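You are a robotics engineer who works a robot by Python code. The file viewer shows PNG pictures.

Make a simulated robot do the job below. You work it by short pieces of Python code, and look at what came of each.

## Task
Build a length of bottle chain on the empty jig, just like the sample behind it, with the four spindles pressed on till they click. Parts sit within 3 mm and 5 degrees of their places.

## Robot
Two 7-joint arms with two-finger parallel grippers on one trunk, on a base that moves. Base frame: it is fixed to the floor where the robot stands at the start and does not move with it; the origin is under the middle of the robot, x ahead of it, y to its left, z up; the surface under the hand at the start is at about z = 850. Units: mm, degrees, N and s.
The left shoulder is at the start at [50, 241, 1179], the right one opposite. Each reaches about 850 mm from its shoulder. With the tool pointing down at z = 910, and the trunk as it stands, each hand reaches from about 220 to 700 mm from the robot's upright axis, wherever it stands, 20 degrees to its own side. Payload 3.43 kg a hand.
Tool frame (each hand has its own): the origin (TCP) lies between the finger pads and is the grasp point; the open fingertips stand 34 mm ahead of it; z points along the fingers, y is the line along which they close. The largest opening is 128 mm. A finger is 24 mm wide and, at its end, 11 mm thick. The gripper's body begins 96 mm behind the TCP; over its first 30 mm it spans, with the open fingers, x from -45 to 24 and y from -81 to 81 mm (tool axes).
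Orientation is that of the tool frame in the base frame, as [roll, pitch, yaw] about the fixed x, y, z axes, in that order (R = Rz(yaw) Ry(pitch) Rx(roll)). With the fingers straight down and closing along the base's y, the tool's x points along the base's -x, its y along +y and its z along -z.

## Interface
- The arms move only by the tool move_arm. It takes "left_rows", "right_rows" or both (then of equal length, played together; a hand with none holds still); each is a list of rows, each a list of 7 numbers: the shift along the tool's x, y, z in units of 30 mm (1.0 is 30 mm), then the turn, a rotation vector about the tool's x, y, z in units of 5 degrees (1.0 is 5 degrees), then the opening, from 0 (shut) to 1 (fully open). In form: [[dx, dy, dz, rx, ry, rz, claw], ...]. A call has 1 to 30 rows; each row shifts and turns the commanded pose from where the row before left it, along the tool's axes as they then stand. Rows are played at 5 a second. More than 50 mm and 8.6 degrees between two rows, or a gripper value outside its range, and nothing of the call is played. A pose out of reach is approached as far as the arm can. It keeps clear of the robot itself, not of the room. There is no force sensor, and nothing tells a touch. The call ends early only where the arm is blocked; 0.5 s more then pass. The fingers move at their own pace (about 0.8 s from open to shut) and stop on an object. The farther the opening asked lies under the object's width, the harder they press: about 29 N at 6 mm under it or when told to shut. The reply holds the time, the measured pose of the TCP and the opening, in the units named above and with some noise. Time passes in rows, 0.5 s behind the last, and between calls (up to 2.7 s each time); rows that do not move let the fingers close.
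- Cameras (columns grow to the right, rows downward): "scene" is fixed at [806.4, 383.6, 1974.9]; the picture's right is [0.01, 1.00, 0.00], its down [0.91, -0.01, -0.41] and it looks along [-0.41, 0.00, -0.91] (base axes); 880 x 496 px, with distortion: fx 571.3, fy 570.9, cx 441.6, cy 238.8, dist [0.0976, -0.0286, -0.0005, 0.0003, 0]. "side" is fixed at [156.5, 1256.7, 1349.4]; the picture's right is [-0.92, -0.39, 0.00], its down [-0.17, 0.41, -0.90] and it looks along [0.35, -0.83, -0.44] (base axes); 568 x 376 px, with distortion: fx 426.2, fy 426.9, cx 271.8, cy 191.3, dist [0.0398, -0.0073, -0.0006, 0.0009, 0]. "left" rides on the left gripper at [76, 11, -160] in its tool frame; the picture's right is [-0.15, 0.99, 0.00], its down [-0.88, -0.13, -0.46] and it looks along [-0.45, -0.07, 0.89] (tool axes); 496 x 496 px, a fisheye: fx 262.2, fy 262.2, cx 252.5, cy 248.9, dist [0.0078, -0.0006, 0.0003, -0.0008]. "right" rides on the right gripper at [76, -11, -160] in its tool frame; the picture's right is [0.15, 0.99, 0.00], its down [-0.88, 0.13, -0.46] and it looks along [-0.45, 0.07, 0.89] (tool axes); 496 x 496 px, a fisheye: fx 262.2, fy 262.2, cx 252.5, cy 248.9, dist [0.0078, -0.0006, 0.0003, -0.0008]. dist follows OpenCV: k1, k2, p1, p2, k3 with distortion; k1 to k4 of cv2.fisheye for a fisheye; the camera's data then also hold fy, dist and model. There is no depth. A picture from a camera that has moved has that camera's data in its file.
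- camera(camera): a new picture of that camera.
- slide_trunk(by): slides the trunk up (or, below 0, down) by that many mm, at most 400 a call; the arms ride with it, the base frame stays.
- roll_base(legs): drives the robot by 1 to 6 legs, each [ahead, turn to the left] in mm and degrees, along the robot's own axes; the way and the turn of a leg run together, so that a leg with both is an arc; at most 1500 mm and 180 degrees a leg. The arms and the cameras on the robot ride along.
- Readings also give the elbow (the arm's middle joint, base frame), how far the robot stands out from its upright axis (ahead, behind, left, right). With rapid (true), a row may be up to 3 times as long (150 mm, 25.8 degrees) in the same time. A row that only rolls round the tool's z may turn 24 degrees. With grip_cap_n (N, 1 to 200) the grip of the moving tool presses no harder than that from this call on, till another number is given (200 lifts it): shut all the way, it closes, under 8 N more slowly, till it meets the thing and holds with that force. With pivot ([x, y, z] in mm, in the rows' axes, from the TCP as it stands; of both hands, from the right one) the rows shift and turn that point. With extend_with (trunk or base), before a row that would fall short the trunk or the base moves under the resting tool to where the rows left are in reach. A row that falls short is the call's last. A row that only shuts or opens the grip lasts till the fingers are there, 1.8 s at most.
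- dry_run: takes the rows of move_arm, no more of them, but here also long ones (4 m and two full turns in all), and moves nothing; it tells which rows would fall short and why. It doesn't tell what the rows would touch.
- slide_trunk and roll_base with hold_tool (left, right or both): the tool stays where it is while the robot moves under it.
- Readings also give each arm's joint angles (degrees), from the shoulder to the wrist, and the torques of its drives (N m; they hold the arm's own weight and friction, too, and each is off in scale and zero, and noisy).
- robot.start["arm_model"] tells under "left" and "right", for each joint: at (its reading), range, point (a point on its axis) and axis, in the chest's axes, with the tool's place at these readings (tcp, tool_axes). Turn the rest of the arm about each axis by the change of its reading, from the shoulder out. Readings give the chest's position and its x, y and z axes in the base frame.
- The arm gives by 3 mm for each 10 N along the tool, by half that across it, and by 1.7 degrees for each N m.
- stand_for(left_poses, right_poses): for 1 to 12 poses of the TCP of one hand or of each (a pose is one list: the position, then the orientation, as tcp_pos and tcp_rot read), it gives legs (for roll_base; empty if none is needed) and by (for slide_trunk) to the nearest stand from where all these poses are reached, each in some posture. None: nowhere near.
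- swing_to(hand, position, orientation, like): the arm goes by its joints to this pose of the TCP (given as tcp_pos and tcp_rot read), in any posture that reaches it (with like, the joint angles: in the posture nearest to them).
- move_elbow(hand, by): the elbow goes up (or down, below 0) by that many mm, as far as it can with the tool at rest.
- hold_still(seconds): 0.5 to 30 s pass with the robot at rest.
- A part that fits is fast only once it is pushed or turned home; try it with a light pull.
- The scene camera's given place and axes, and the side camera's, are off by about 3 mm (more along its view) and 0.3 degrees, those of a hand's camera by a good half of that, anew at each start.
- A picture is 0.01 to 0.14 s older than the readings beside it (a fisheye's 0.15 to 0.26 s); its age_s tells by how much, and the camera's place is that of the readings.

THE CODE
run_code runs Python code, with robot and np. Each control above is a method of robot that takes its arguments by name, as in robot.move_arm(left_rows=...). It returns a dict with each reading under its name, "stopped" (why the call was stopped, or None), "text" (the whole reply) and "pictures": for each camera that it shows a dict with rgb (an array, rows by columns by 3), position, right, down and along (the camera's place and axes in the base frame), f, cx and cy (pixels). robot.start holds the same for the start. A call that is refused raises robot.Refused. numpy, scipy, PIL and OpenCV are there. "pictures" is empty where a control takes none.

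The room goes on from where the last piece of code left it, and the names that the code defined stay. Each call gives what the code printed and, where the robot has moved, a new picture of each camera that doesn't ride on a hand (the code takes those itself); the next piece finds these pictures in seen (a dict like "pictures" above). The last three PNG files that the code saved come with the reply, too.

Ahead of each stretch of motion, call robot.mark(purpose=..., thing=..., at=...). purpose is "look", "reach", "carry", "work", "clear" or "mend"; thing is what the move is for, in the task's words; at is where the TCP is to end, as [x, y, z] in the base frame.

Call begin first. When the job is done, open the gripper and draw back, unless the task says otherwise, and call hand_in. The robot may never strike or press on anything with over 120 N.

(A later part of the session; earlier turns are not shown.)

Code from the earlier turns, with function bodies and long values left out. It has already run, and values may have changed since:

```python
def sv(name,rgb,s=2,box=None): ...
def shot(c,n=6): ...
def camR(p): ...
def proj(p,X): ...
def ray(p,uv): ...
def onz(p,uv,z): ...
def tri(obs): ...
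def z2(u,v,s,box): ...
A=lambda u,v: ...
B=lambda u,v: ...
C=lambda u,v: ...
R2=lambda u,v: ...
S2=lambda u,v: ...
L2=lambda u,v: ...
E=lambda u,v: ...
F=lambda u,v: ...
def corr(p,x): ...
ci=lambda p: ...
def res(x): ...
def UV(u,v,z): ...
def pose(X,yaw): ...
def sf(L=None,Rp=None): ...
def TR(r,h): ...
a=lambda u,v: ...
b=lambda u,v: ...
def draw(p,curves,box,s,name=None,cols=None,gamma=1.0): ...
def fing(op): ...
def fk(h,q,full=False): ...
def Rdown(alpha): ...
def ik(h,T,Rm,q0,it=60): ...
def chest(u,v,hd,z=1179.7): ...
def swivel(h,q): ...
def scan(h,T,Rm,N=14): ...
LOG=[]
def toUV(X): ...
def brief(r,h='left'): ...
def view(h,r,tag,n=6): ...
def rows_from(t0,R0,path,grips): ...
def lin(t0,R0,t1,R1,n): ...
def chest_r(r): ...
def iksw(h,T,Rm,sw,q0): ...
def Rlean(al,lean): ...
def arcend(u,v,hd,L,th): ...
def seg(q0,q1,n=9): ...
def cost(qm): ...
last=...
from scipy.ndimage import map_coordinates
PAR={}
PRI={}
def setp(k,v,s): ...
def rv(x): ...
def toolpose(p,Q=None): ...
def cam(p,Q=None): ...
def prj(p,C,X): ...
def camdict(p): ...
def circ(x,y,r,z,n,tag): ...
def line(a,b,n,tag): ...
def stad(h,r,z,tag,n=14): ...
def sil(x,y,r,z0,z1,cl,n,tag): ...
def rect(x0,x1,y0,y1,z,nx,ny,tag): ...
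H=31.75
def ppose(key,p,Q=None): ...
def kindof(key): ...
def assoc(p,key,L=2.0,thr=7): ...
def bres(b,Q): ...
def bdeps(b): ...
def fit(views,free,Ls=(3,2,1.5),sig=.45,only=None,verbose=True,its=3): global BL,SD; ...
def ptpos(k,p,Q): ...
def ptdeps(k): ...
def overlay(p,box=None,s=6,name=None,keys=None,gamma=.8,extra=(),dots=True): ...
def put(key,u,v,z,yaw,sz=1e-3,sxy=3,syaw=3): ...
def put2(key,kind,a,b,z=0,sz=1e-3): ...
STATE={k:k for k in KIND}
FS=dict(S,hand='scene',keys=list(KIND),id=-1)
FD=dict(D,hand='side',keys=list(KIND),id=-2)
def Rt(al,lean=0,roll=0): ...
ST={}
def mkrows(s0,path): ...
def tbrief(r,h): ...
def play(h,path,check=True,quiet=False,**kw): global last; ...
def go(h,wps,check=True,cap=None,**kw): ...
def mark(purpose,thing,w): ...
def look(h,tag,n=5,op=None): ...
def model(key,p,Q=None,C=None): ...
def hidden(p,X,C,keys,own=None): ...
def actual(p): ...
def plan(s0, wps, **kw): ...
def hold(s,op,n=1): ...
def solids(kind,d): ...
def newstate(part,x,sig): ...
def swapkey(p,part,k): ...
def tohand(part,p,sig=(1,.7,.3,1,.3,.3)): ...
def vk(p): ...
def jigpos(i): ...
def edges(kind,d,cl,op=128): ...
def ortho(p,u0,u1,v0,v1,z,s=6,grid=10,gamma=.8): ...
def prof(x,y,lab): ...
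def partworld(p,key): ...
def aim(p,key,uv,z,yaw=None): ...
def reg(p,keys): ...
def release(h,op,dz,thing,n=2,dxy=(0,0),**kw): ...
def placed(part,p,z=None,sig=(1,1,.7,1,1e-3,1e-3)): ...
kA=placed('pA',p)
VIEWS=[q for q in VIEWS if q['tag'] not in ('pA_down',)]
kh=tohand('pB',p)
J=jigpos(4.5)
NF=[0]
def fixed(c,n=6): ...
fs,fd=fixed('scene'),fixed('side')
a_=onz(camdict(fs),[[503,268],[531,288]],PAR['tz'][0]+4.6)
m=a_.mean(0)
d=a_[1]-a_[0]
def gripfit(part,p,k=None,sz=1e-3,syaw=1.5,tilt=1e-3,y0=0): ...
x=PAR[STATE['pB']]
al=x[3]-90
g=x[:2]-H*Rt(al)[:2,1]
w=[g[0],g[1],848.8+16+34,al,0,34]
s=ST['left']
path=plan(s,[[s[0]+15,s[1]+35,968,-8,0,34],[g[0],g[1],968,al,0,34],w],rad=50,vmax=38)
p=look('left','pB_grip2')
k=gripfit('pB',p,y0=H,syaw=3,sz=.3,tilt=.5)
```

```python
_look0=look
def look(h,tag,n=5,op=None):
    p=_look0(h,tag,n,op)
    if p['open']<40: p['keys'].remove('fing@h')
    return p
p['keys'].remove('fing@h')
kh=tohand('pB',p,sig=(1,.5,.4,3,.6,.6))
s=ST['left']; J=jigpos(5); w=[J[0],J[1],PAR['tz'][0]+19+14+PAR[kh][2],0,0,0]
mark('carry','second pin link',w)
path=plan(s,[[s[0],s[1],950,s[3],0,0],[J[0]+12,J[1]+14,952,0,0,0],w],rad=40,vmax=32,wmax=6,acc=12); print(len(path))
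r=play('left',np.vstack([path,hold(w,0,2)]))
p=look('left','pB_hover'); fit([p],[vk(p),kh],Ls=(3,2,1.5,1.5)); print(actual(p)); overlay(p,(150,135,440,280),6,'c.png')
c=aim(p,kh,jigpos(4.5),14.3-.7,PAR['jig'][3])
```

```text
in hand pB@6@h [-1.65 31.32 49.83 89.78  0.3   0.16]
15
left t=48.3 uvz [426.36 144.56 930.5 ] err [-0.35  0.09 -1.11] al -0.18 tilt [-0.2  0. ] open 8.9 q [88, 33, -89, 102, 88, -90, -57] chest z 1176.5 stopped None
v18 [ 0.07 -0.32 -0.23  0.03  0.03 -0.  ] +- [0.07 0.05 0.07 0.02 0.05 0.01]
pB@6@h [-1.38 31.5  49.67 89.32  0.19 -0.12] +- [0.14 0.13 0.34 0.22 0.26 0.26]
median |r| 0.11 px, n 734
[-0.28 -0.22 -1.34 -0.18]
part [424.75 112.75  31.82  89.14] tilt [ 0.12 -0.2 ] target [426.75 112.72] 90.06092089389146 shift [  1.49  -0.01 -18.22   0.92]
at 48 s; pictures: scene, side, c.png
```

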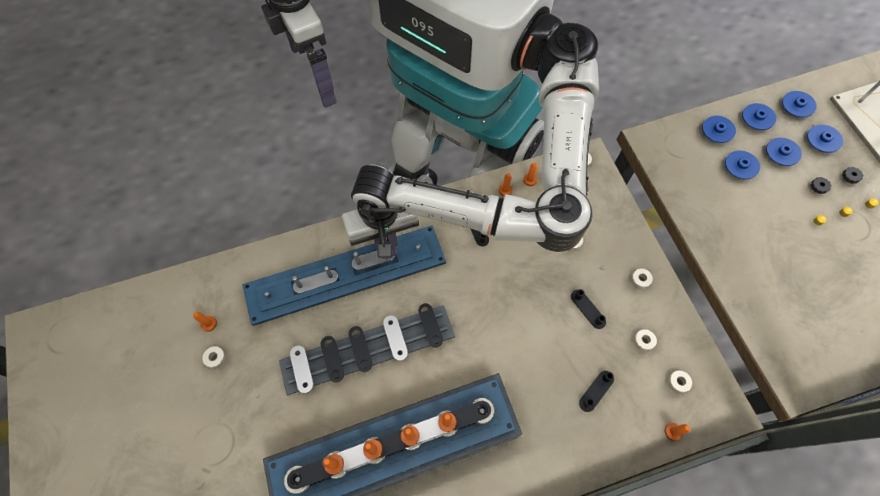

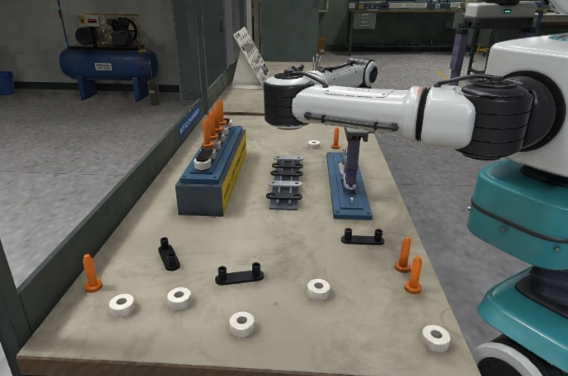

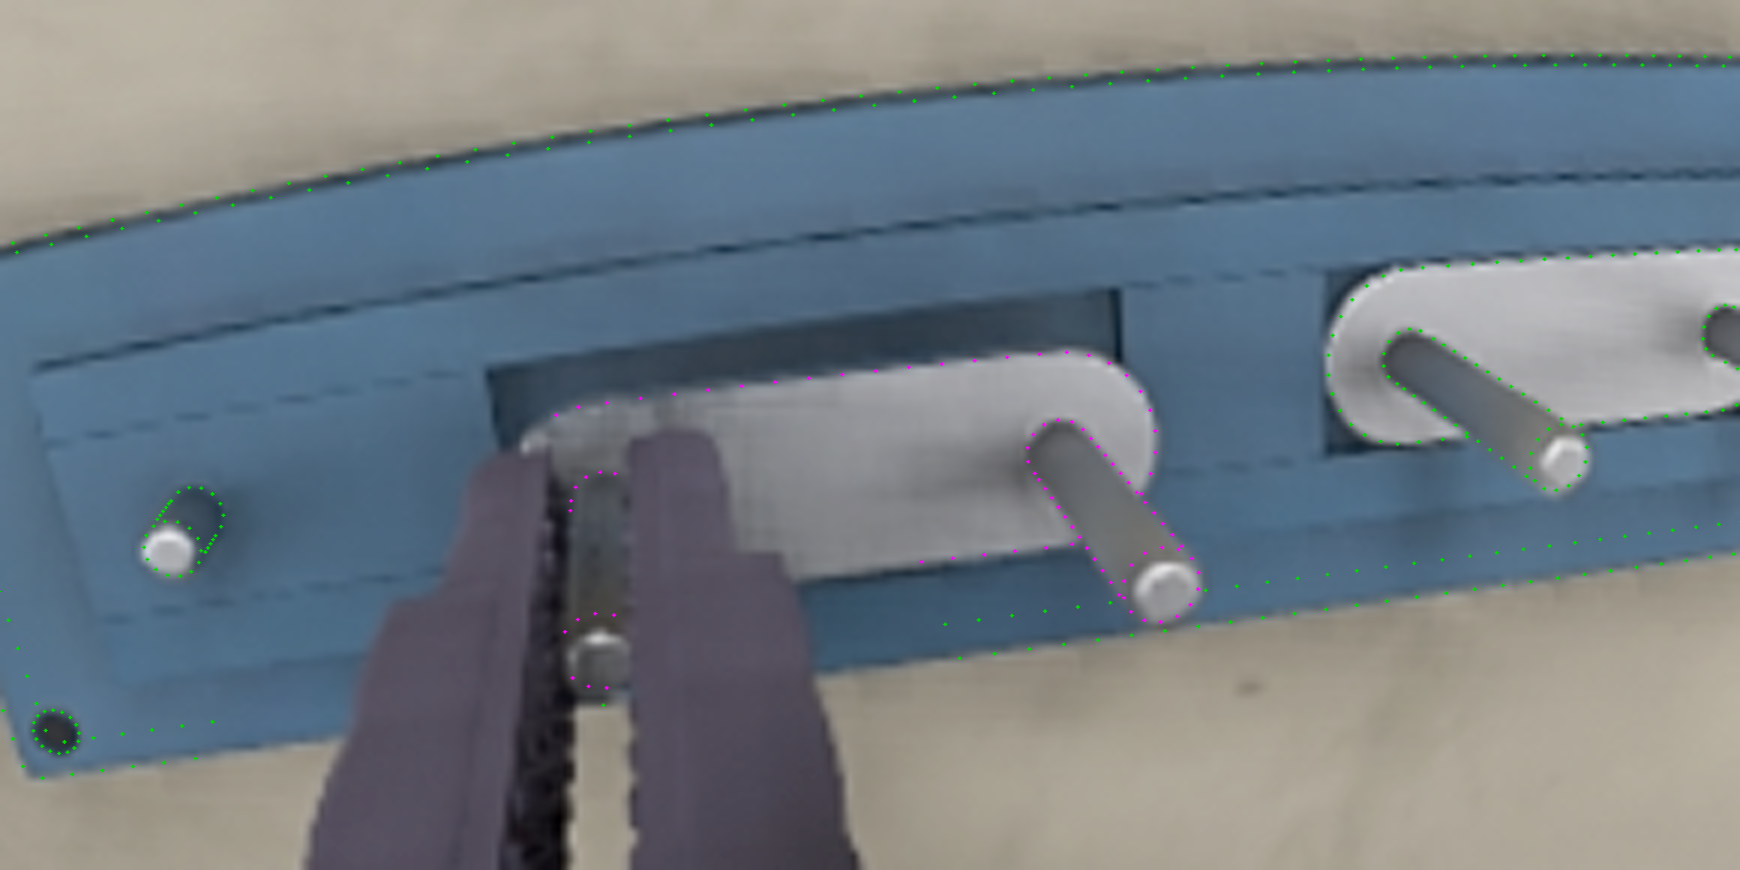

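```python
def descend(h,c,clear,vmax=7,settle=1,cap=None):
    c1=c.copy(); c1[2]=min(ST[h][2]-.5,c[2]+clear)
    path=plan(ST[h],[c1,c],vmax=vmax,acc=3.5,rad=2)
    return play(h,np.vstack([path,hold(c,c[5],settle)]) if settle else path,**({'grip_cap_n':cap} if cap else {}))
c=aim(p,kh,jigpos(4.5)+[0,.2],14.3-.8,PAR['jig'][3])
mark('carry','second pin link',c)
r=descend('left',c,12)
p=look('left','pB_down'); fit([p],[vk(p),kh],Ls=(3,2,1.5,1.5)); print(partworld(p,kh),jigpos(4.5),actual(p)); overlay(p,(150,135,440,280),6,'c.png',dots=False)
```

```text
part [424.75 112.75  31.82  89.14] tilt [ 0.12 -0.2 ] target [426.75 112.92] 90.06092089389146 shift [  1.49   0.19 -18.32   0.92]
left t=49.9 uvz [427.94 144.24 917.9 ] err [-0.26 -0.42  4.61] al 0.92 tilt [-0.3 -0.1] open 8.9 q [86, 33, -89, 102, 87, -89, -56] chest z 1178.4 stopped None
v19 [-0.12 -0.46 -0.25  0.04  0.18 -0.32] +- [0.06 0.05 0.06 0.02 0.05 0.01]
pB@6@h [-1.36 31.45 49.57 89.42  0.11 -0.15] +- [0.14 0.13 0.34 0.2  0.26 0.27]
median |r| 0.10 px, n 683
(array([426.35, 112.21,  19.37,  90.03]), array([0.36, 0.  ])) [426.75 112.72] [-0.38 -0.88  4.36 -0.31]
at 50 s; pictures: scene, side, c.png
```

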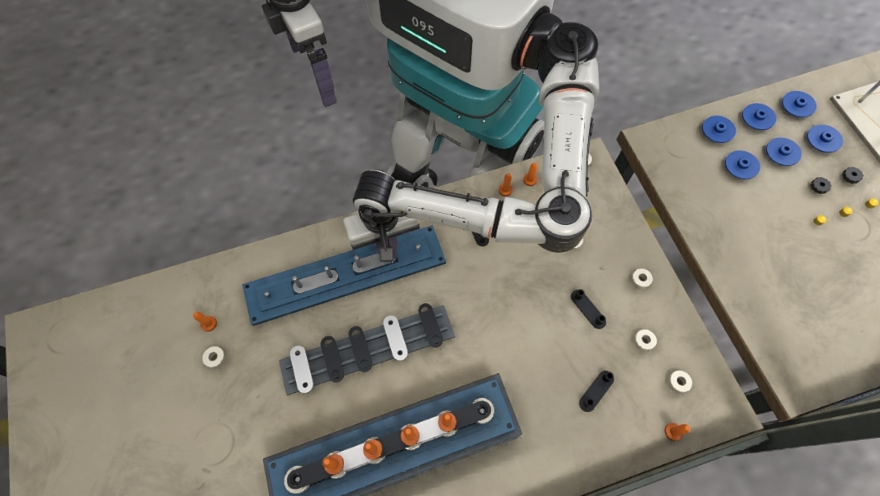

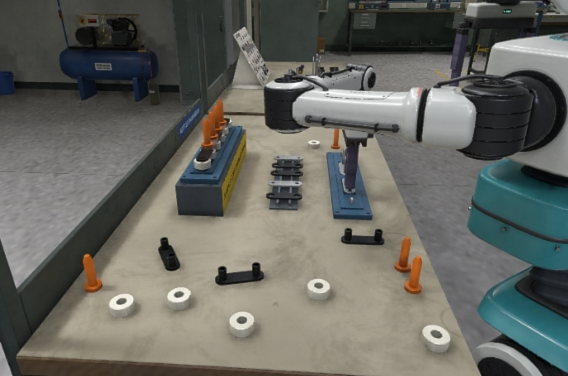

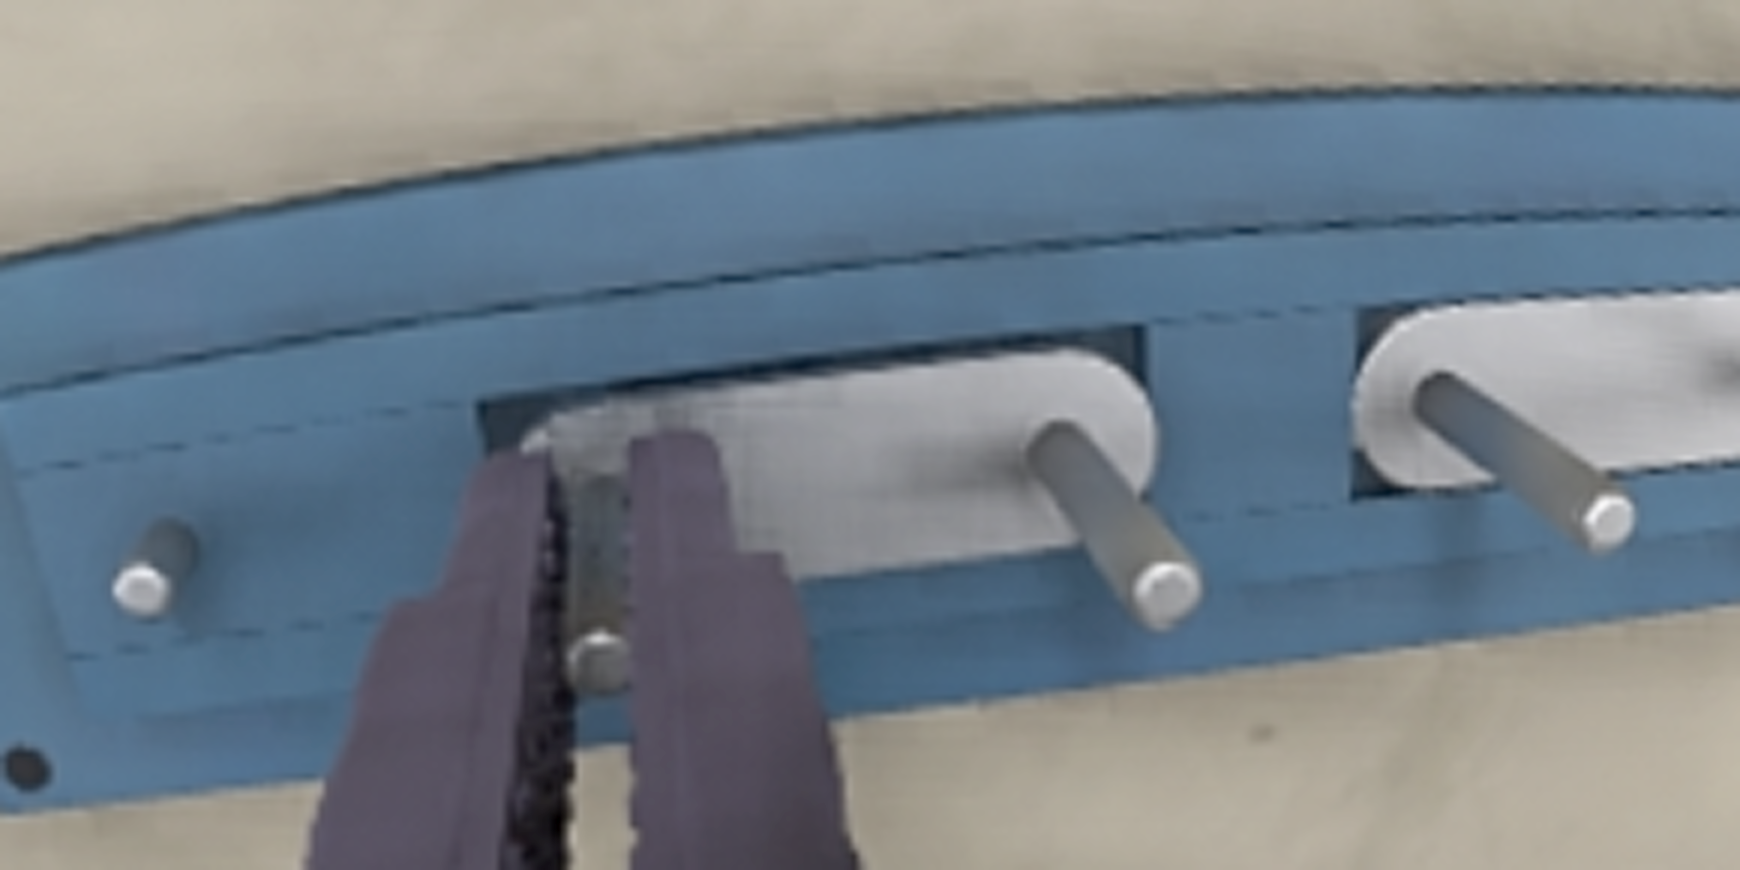

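```python
s=ST['left'].copy(); a1=s+[0.3,0.3,5.2,0,0,0]; a2=s+[.85,.9,5.2,0.1,0,0]; a3=a2.copy(); a3[2]=s[2]+2.5; a4=a2.copy(); a4[2]=s[2]
mark('carry','second pin link',a4)
r=play('left',[a1,a2,a3,a4,a4])
p=look('left','pB_down2'); fit([p],[vk(p),kh],Ls=(3,2,1.5,1.5)); print(partworld(p,kh),jigpos(4.5),actual(p)); overlay(p,(150,135,440,280),6,'c.png',dots=False)
```

```text
left t=50.9 uvz [428.01 144.74 917.9 ] err [-1.05 -0.81  4.61] al 1.02 tilt [-0.2 -0.2] open 8.9 q [86, 33, -89, 102, 87, -89, -56] chest z 1178.5 stopped None
v20 [-0.25 -0.36 -0.19 -0.14  0.02  0.04] +- [0.06 0.05 0.06 0.02 0.05 0.01]
pB@6@h [-1.7  31.39 49.6  89.17  0.21 -0.05] +- [0.15 0.14 0.35 0.19 0.25 0.26]
median |r| 0.10 px, n 696
(array([426.39, 112.64,  19.54,  90.21]), array([0.24, 0.15])) [426.75 112.72] [-1.29 -1.18  4.42  0.01]
at 51 s; pictures: scene, side, c.png
```

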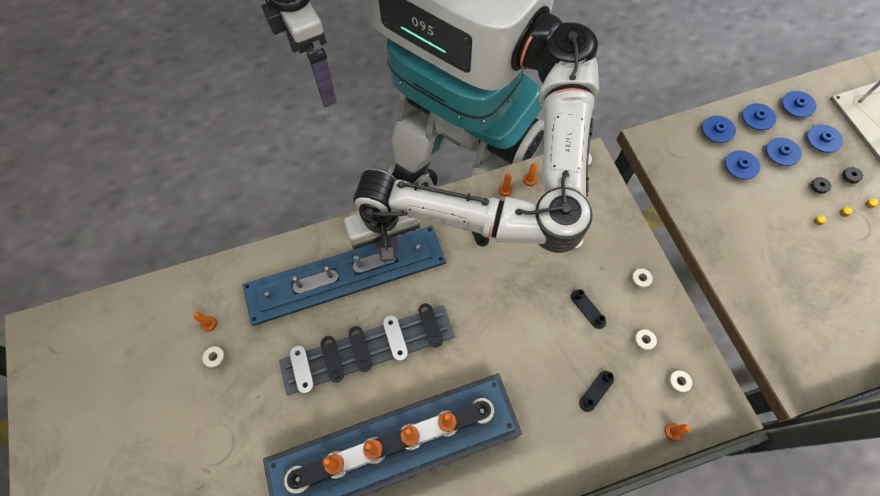

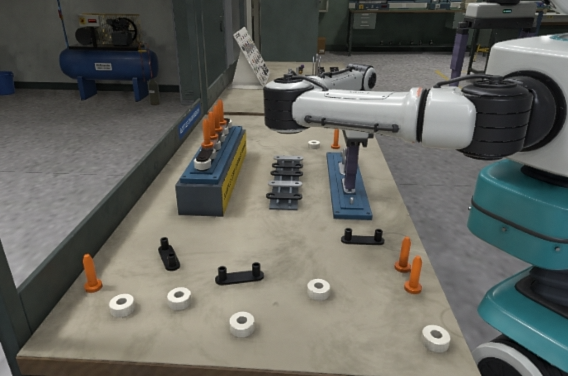

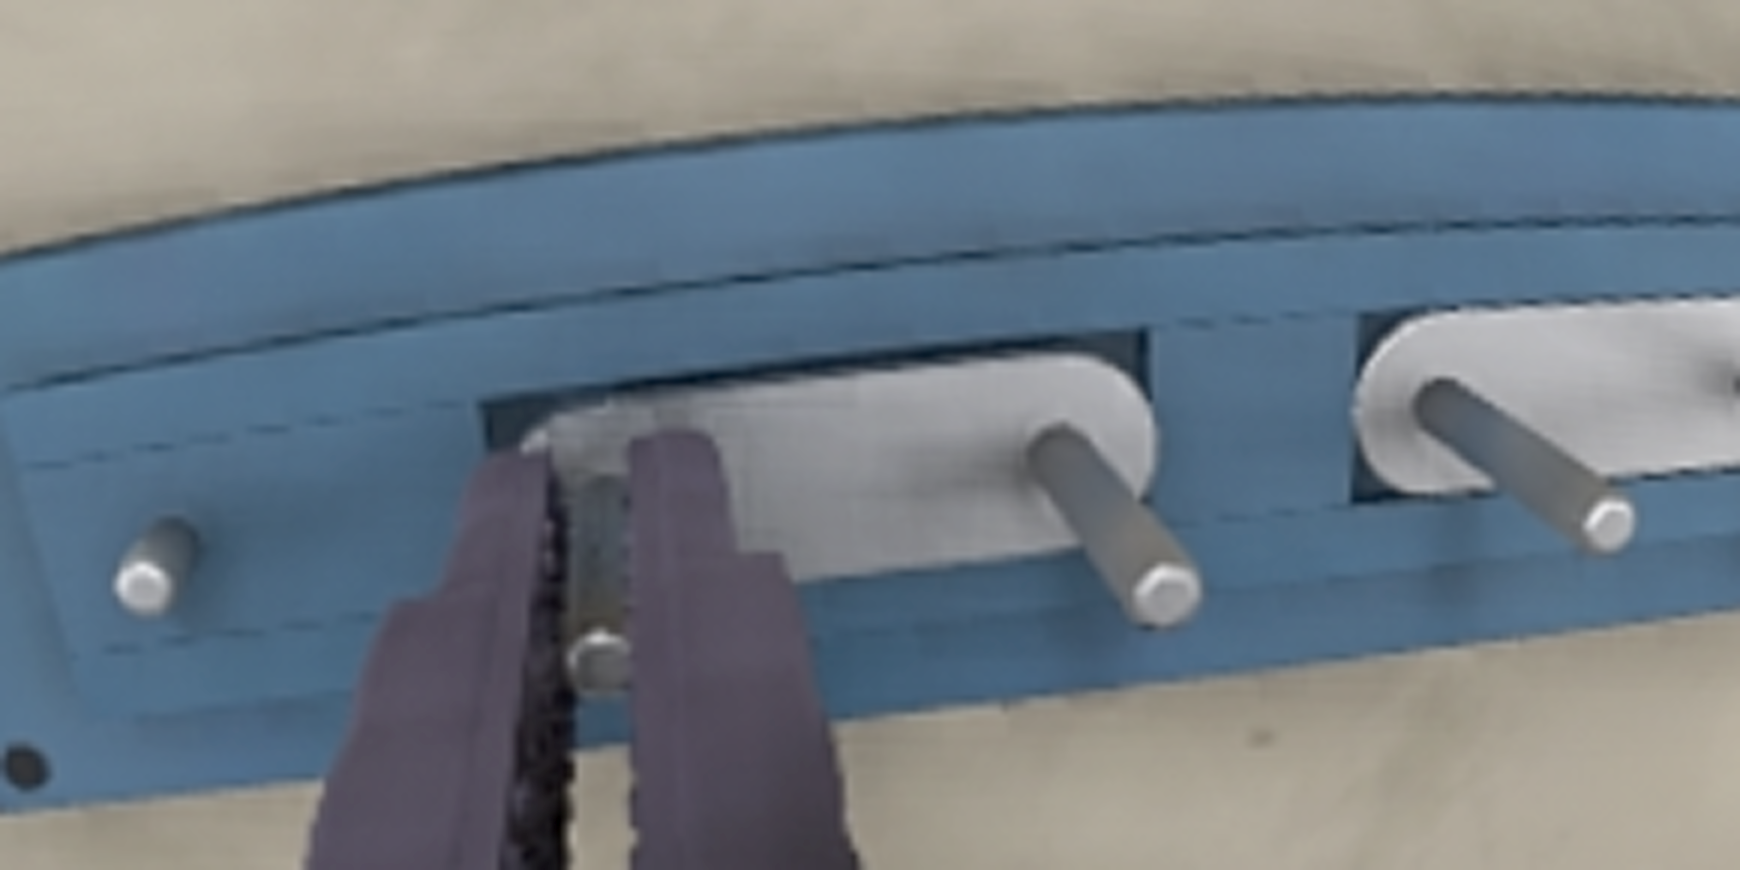

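```python
def profile(p,z,axis,c,rng,band,lin=False):
    a=np.arange(rng[0],rng[1],.05); b=np.arange(band[0],band[1],.3); A_,B_=np.meshgrid(a,b,indexing='ij')
    jr=rv([0,0,PAR['jig'][3]-90])[:2,:2]
    L=np.c_[A_.ravel(),B_.ravel()] if axis=='u' else np.c_[B_.ravel(),A_.ravel()]
    X=np.c_[L@jr.T+c,np.full(len(L),PAR['tz'][0]+z)]; q=prj(p,cam(p),X)
    I=np.stack([map_coordinates(p['rgb'][...,k].astype(float),[q[:,1],q[:,0]],order=3) for k in range(3)],-1).reshape(len(a),len(b),3).mean(1)
    g=np.linalg.norm(np.gradient(I,axis=0),axis=1)*20; sg=np.sign(np.gradient(I.sum(1)))
    return [(round(float(a[j]),2),int(g[j]*sg[j])) for j in range(1,len(a)-1) if g[j]>g[j-1] and g[j]>=g[j+1] and g[j]>7]
J=jigpos(4.5)
print('pocket +u edge',profile(p,18.9,'u',J,(10,20),(-30,30)))
print('pocket +u corners',profile(p,18.9,'u',J,(10,20),(-45,-41)),profile(p,18.9,'u',J,(10,20),(41,45)))
print('plate top +u edge',profile(p,23.7,'u',J,(10,20),(-30,0)),profile(p,23.7,'u',J,(10,20),(0,30)),' -u edge',profile(p,23.7,'u',J,(-20,-10),(-18,0)))
print('pocket ends',profile(p,18.9,'v',J,(-52,-43),(11,14)),profile(p,18.9,'v',J,(43,52),(11,14)))
print('plate end',profile(p,23.7,'v',J,(-52,-43),(-2,2)))
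for q in VIEWS:
    if q['tag']=='pA_hover':
        print('empty pocket',profile(q,18.9,'u',J,(10,20),(-30,30)),profile(q,18.9,'u',J,(-20,-10),(-30,30)),profile(q,18.9,'v',J,(-52,-43),(-10,10)),profile(q,18.9,'v',J,(43,52),(-10,10)))
    if q['tag'] in('pA_after','pA_down3'):
        J2=jigpos(2.5); print(q['tag'],profile(q,18.9,'u',J2,(10,20),(-30,30)),profile(q,18.9,'u',J2,(-20,-10),(-15,15)),'corners',profile(q,18.9,'u',J2,(10,20),(-45,-42)),profile(q,18.9,'u',J2,(-20,-10),(-45,-42)),profile(q,18.9,'v',J2,(-52,-43),(11,14)),profile(q,18.9,'v',J2,(43,52),(11,14)))
sv('a.png',shot('side')['rgb'],12,(315,150,385,225))
```

```text
pocket +u edge [(10.45, 7), (12.5, -103), (13.65, -54), (15.4, 76)]
pocket +u corners [(14.15, -7), (15.4, 73)] [(13.55, -10), (15.65, 53), (17.25, -7)]
plate top +u edge [(13.95, -135), (16.95, 76)] [(12.0, 10), (13.95, -75), (15.15, -56), (16.7, 80)]  -u edge [(-16.85, -13), (-15.35, 63)]
pocket ends [(-48.6, 16), (-47.15, -86), (-45.1, 34)] [(45.5, -19), (46.75, 62), (48.95, -7)]
plate end [(-48.6, -9), (-46.0, 92), (-44.65, -27)]
empty pocket [(15.6, 25)] [(-15.15, -52), (-13.2, 40)] [(-47.25, -9)] [(43.2, -36), (46.4, 64)]
pA_down3 [(12.95, 17), (14.7, -98), (16.1, 33)] [(-15.6, -34), (-14.0, 68), (-12.3, -10)] corners [(14.05, -19), (15.2, 81)] [(-16.8, -8), (-14.2, 15), (-12.8, -12), (-10.7, 7)] [(-48.2, 16), (-47.05, -119), (-45.9, 41)] [(45.2, -17), (46.6, 64)]
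pA_after [(11.25, 9), (12.85, 16), (14.6, -105), (16.3, 22)] [(-15.85, -28), (-13.95, 59), (-12.0, -9)] corners [(13.7, -10), (15.3, 56)] [(-15.25, -36), (-12.65, 13)] [(-48.4, 7), (-47.05, -84), (-45.7, 21)] [(45.0, -11), (47.25, 62), (48.9, -10)]
at 51 s; pictures: a.png
```

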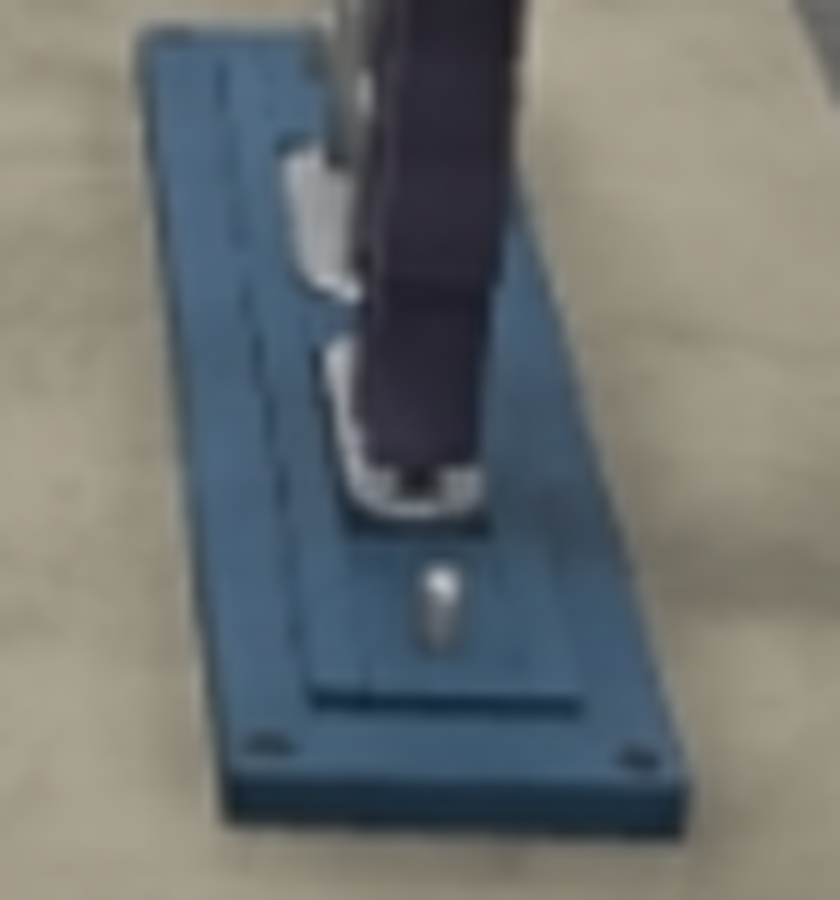

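```python
s=ST['left'].copy(); a1=s+[0.1,-.6,8,-0.1,0,0]
mark('carry','second pin link',a1)
r=play('left',[s+[0,0,5,0,0,0],a1,a1])
p=look('left','pB_free'); fit([p],[vk(p),kh],Ls=(3,2,1.5,1.5)); w_,tl=partworld(p,kh); print(w_,tl,jigpos(4.5),actual(p))
zt=w_[2]+4.6
print('pocket',profile(p,18.9,'u',J,(10,20),(-30,30)),'plate top +u edge',profile(p,zt,'u',J,(10,20),(-30,0)),profile(p,zt,'u',J,(10,20),(0,30)),' -u edge',profile(p,zt,'u',J,(-20,-10),(-18,0)),'end',profile(p,zt,'v',J,(-52,-43),(-2,2)))
```

```text
left t=51.7 uvz [428.32 144.11 920.4 ] err [-0.84 -0.85 -0.89] al 1.02 tilt [ 0.2 -0.2] open 8.9 q [86, 33, -89, 102, 87, -90, -56] chest z 1177.4 stopped None
v21 [ 0.75 -0.11 -1.79  0.09  0.12  0.12] +- [0.06 0.05 0.06 0.02 0.05 0.01]
pB@6@h [-1.68 31.38 49.58 89.14  0.23 -0.04] +- [0.15 0.14 0.35 0.19 0.25 0.24]
median |r| 0.10 px, n 710
[428.03 112.47  20.32  90.28] [-0.05 -0.1 ] [426.75 112.72] [-0.08 -0.96 -2.69  0.22]
pocket [(11.75, 9), (13.9, -115), (15.55, 43)] plate top +u edge [(13.45, 8), (15.7, -154), (17.2, 47)] [(10.35, 13), (13.7, 12), (15.65, -82), (17.4, 45)]  -u edge [(-14.95, -14), (-13.5, 69)] end [(-48.55, -8), (-46.0, 99), (-44.65, -26)]
at 52 s; pictures: scene, side
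```

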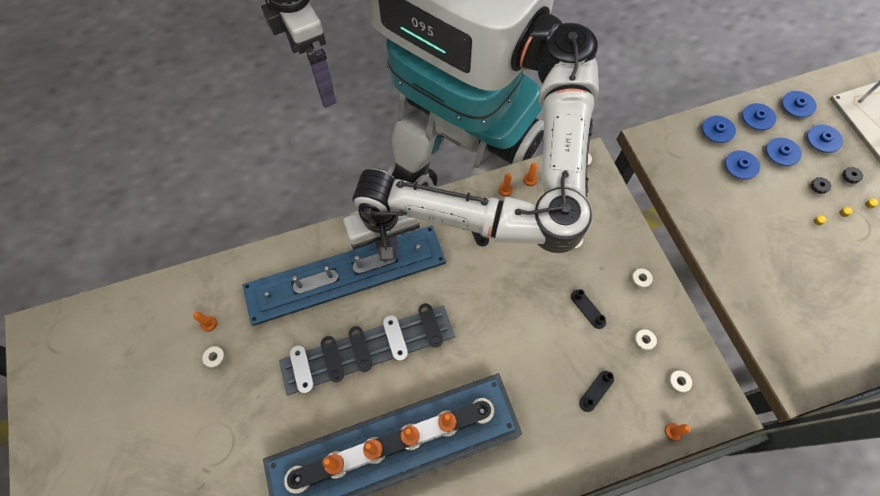

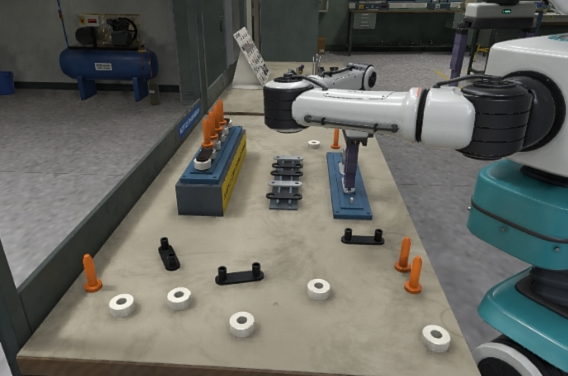

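```python
s=ST['left'].copy(); c=s+[-.45,0,-7.6,-0.1,0,0]
a1=c.copy(); a1[2]=s[2]-1; a2=c.copy(); a2[2]=s[2]-3.5; a3=c.copy(); a3[2]=s[2]-6
mark('carry','second pin link',c)
r=play('left',[a1,a2,a3,c,c])
p=look('left','pB_down3'); fit([p],[vk(p),kh],Ls=(3,2,1.5,1.5)); print(partworld(p,kh),jigpos(4.5),actual(p)); overlay(p,(150,135,440,280),6,'c.png',dots=False)
```

```text
left t=52.7 uvz [428.29 144.65 912.7 ] err [-0.42 -0.31 -0.99] al 1.02 tilt [ 0.2 -0.2] open 8.9 q [86, 33, -90, 102, 86, -89, -56] chest z 1177.5 stopped None
v22 [-0.05 -0.25  1.46 -0.01  0.11  0.05] +- [0.06 0.05 0.06 0.02 0.05 0.01]
pB@6@h [-1.72 31.43 49.61 89.18  0.19 -0.05] +- [0.14 0.13 0.34 0.18 0.26 0.24]
median |r| 0.10 px, n 689
(array([427.12, 112.8 ,  15.86,  90.29]), array([-0.03, -0.03])) [426.75 112.72] [-0.46 -0.56  0.47  0.29]
at 53 s; pictures: scene, side, c.png
```

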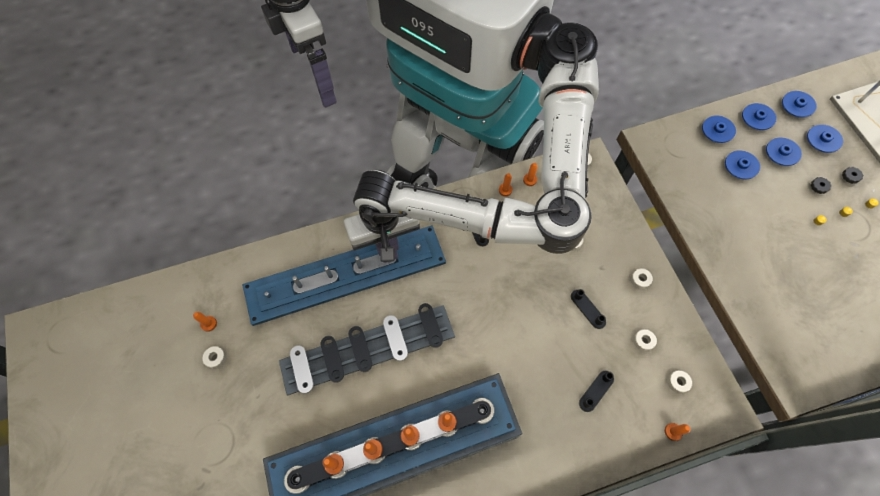

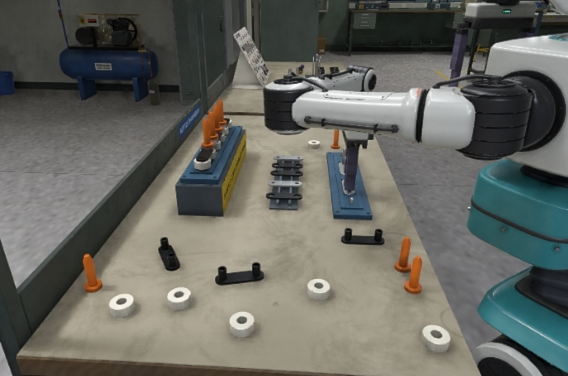

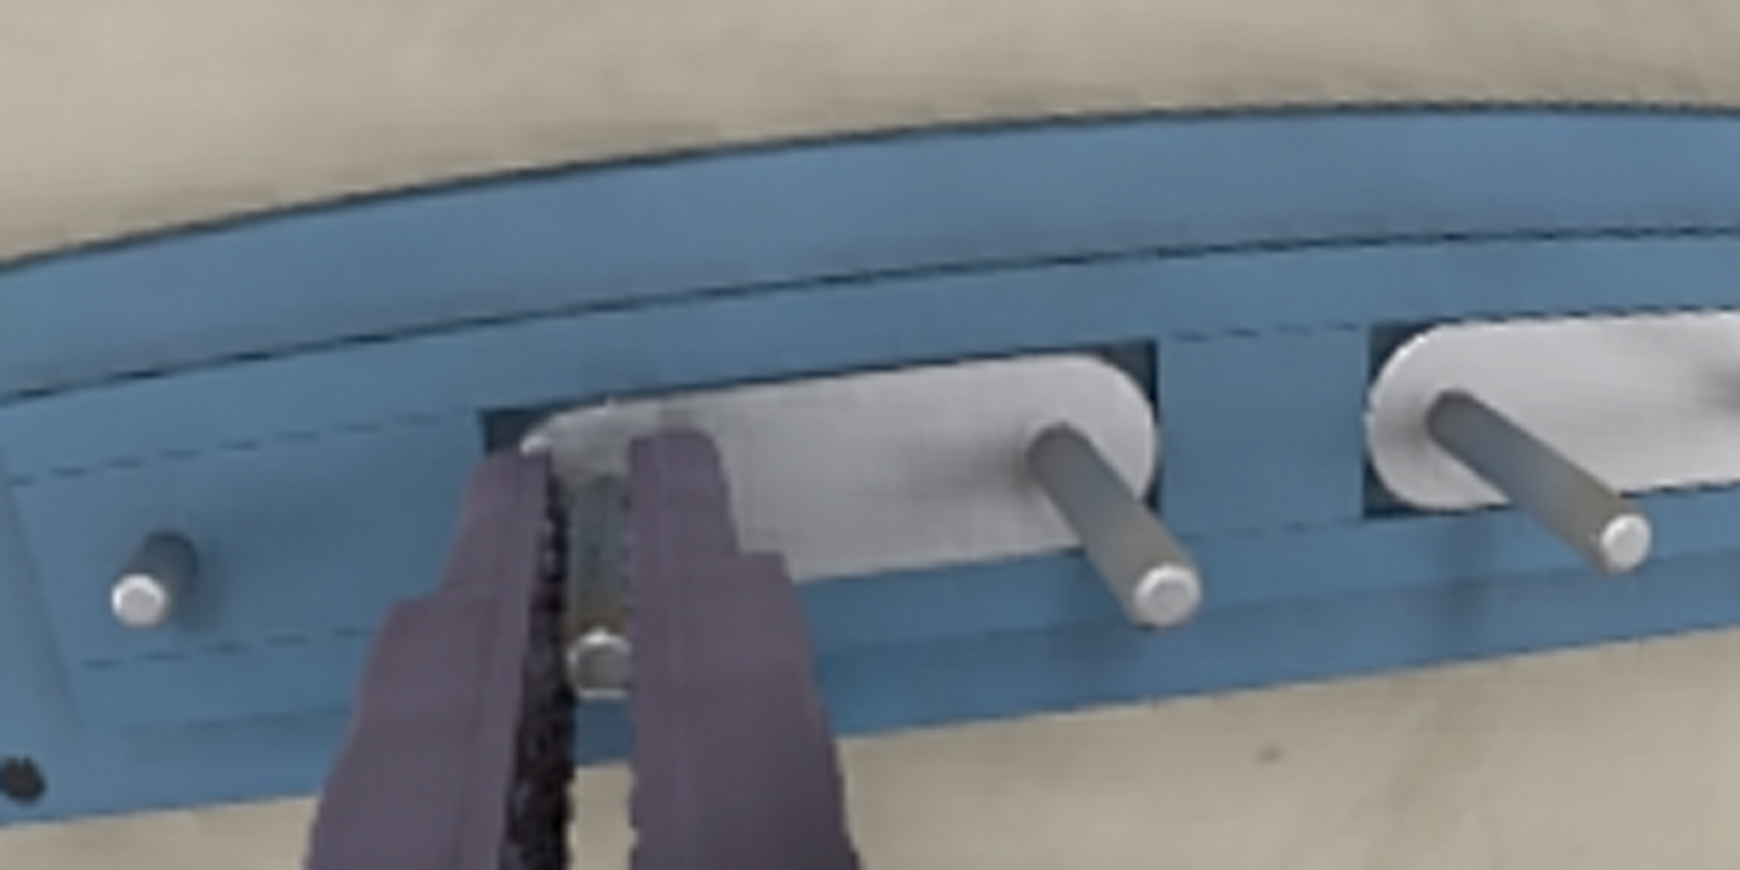

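```python
VIEWS=[q for q in VIEWS if q['tag'] not in ('pB_down3','pB_free','pB_down','pB_down2')]
def settle():
    global last
    last=robot.hold_still(seconds=.5); return last
kB=placed('pB',p,z=14.2,sig=(1,1,.2,1,1e-3,1e-3)); PRI[kA][0][2]=14.2; PRI[kA][1][2]=.2
r=release('left',32,50,'second pin link'); settle()
p=look('left','pB_after'); fit([p],[vk(p),kB],Ls=(3,2,1.5)); overlay(p,(150,135,440,280),6,'a.png')
x=PAR['b2']; al=x[3]+90; g=x[:2]-H*Rt(al)[:2,1]; w=[g[0],g[1],848.8+7.7+34,al,0,32]
mark('reach','first bush link',w)
path=plan(ST['left'],[[520,270,968,35,0,32],[g[0],g[1],945,al,0,32],w],rad=60,vmax=40); print(len(path))
r=play('left',np.vstack([path,hold(w,32),hold(w,0)]))
p=look('left','b2_grip'); k=gripfit('b2',p,y0=H,syaw=3,sz=.2,tilt=.3)
overlay(p,(190,180,390,310),8,'b.png',gamma=.55)
```

```text
left t=54.7 uvz [429.46 145.94 965.  ] err [0.76 0.98 1.31] al 1.02 tilt [ 0.2 -0.2] open 32.3 q [92, 33, -87, 102, 92, -93, -56] chest z 1175.0 stopped None
v23 [-1.48 -1.55 -0.95  0.    0.13  0.05] +- [0.09 0.06 0.06 0.02 0.04 0.01]
pB@7 [426.92 112.83  14.19  90.54   0.     0.  ] +- [0.1  0.08 0.18 0.17 0.   0.  ]
median |r| 0.11 px, n 924
18
left t=59.9 uvz [629.84 487.56 891.3 ] err [1.13 1.68 0.8 ] al 104.82 tilt [-0.1  -0.03] open 15.6 q [83, 103, -94, 119, 86, -80, -5] chest z 1176.1 stopped None
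median |r| 0.19 px, n 285
v24 [-0.04 -0.31 -0.55 -0.01 -0.02  0.01] +- [0.06 0.06 0.08 0.06 0.03 0.02]
b2@1 [660.68 494.49   0.13  14.99   0.35  -0.01] +- [0.13 0.11 0.19 0.2  0.26 0.26]
median |r| 0.20 px, n 350
actual-cmd [ 1.08  1.37  0.25 -0.22]
at 60 s; pictures: scene, side, a.png, b.png
```

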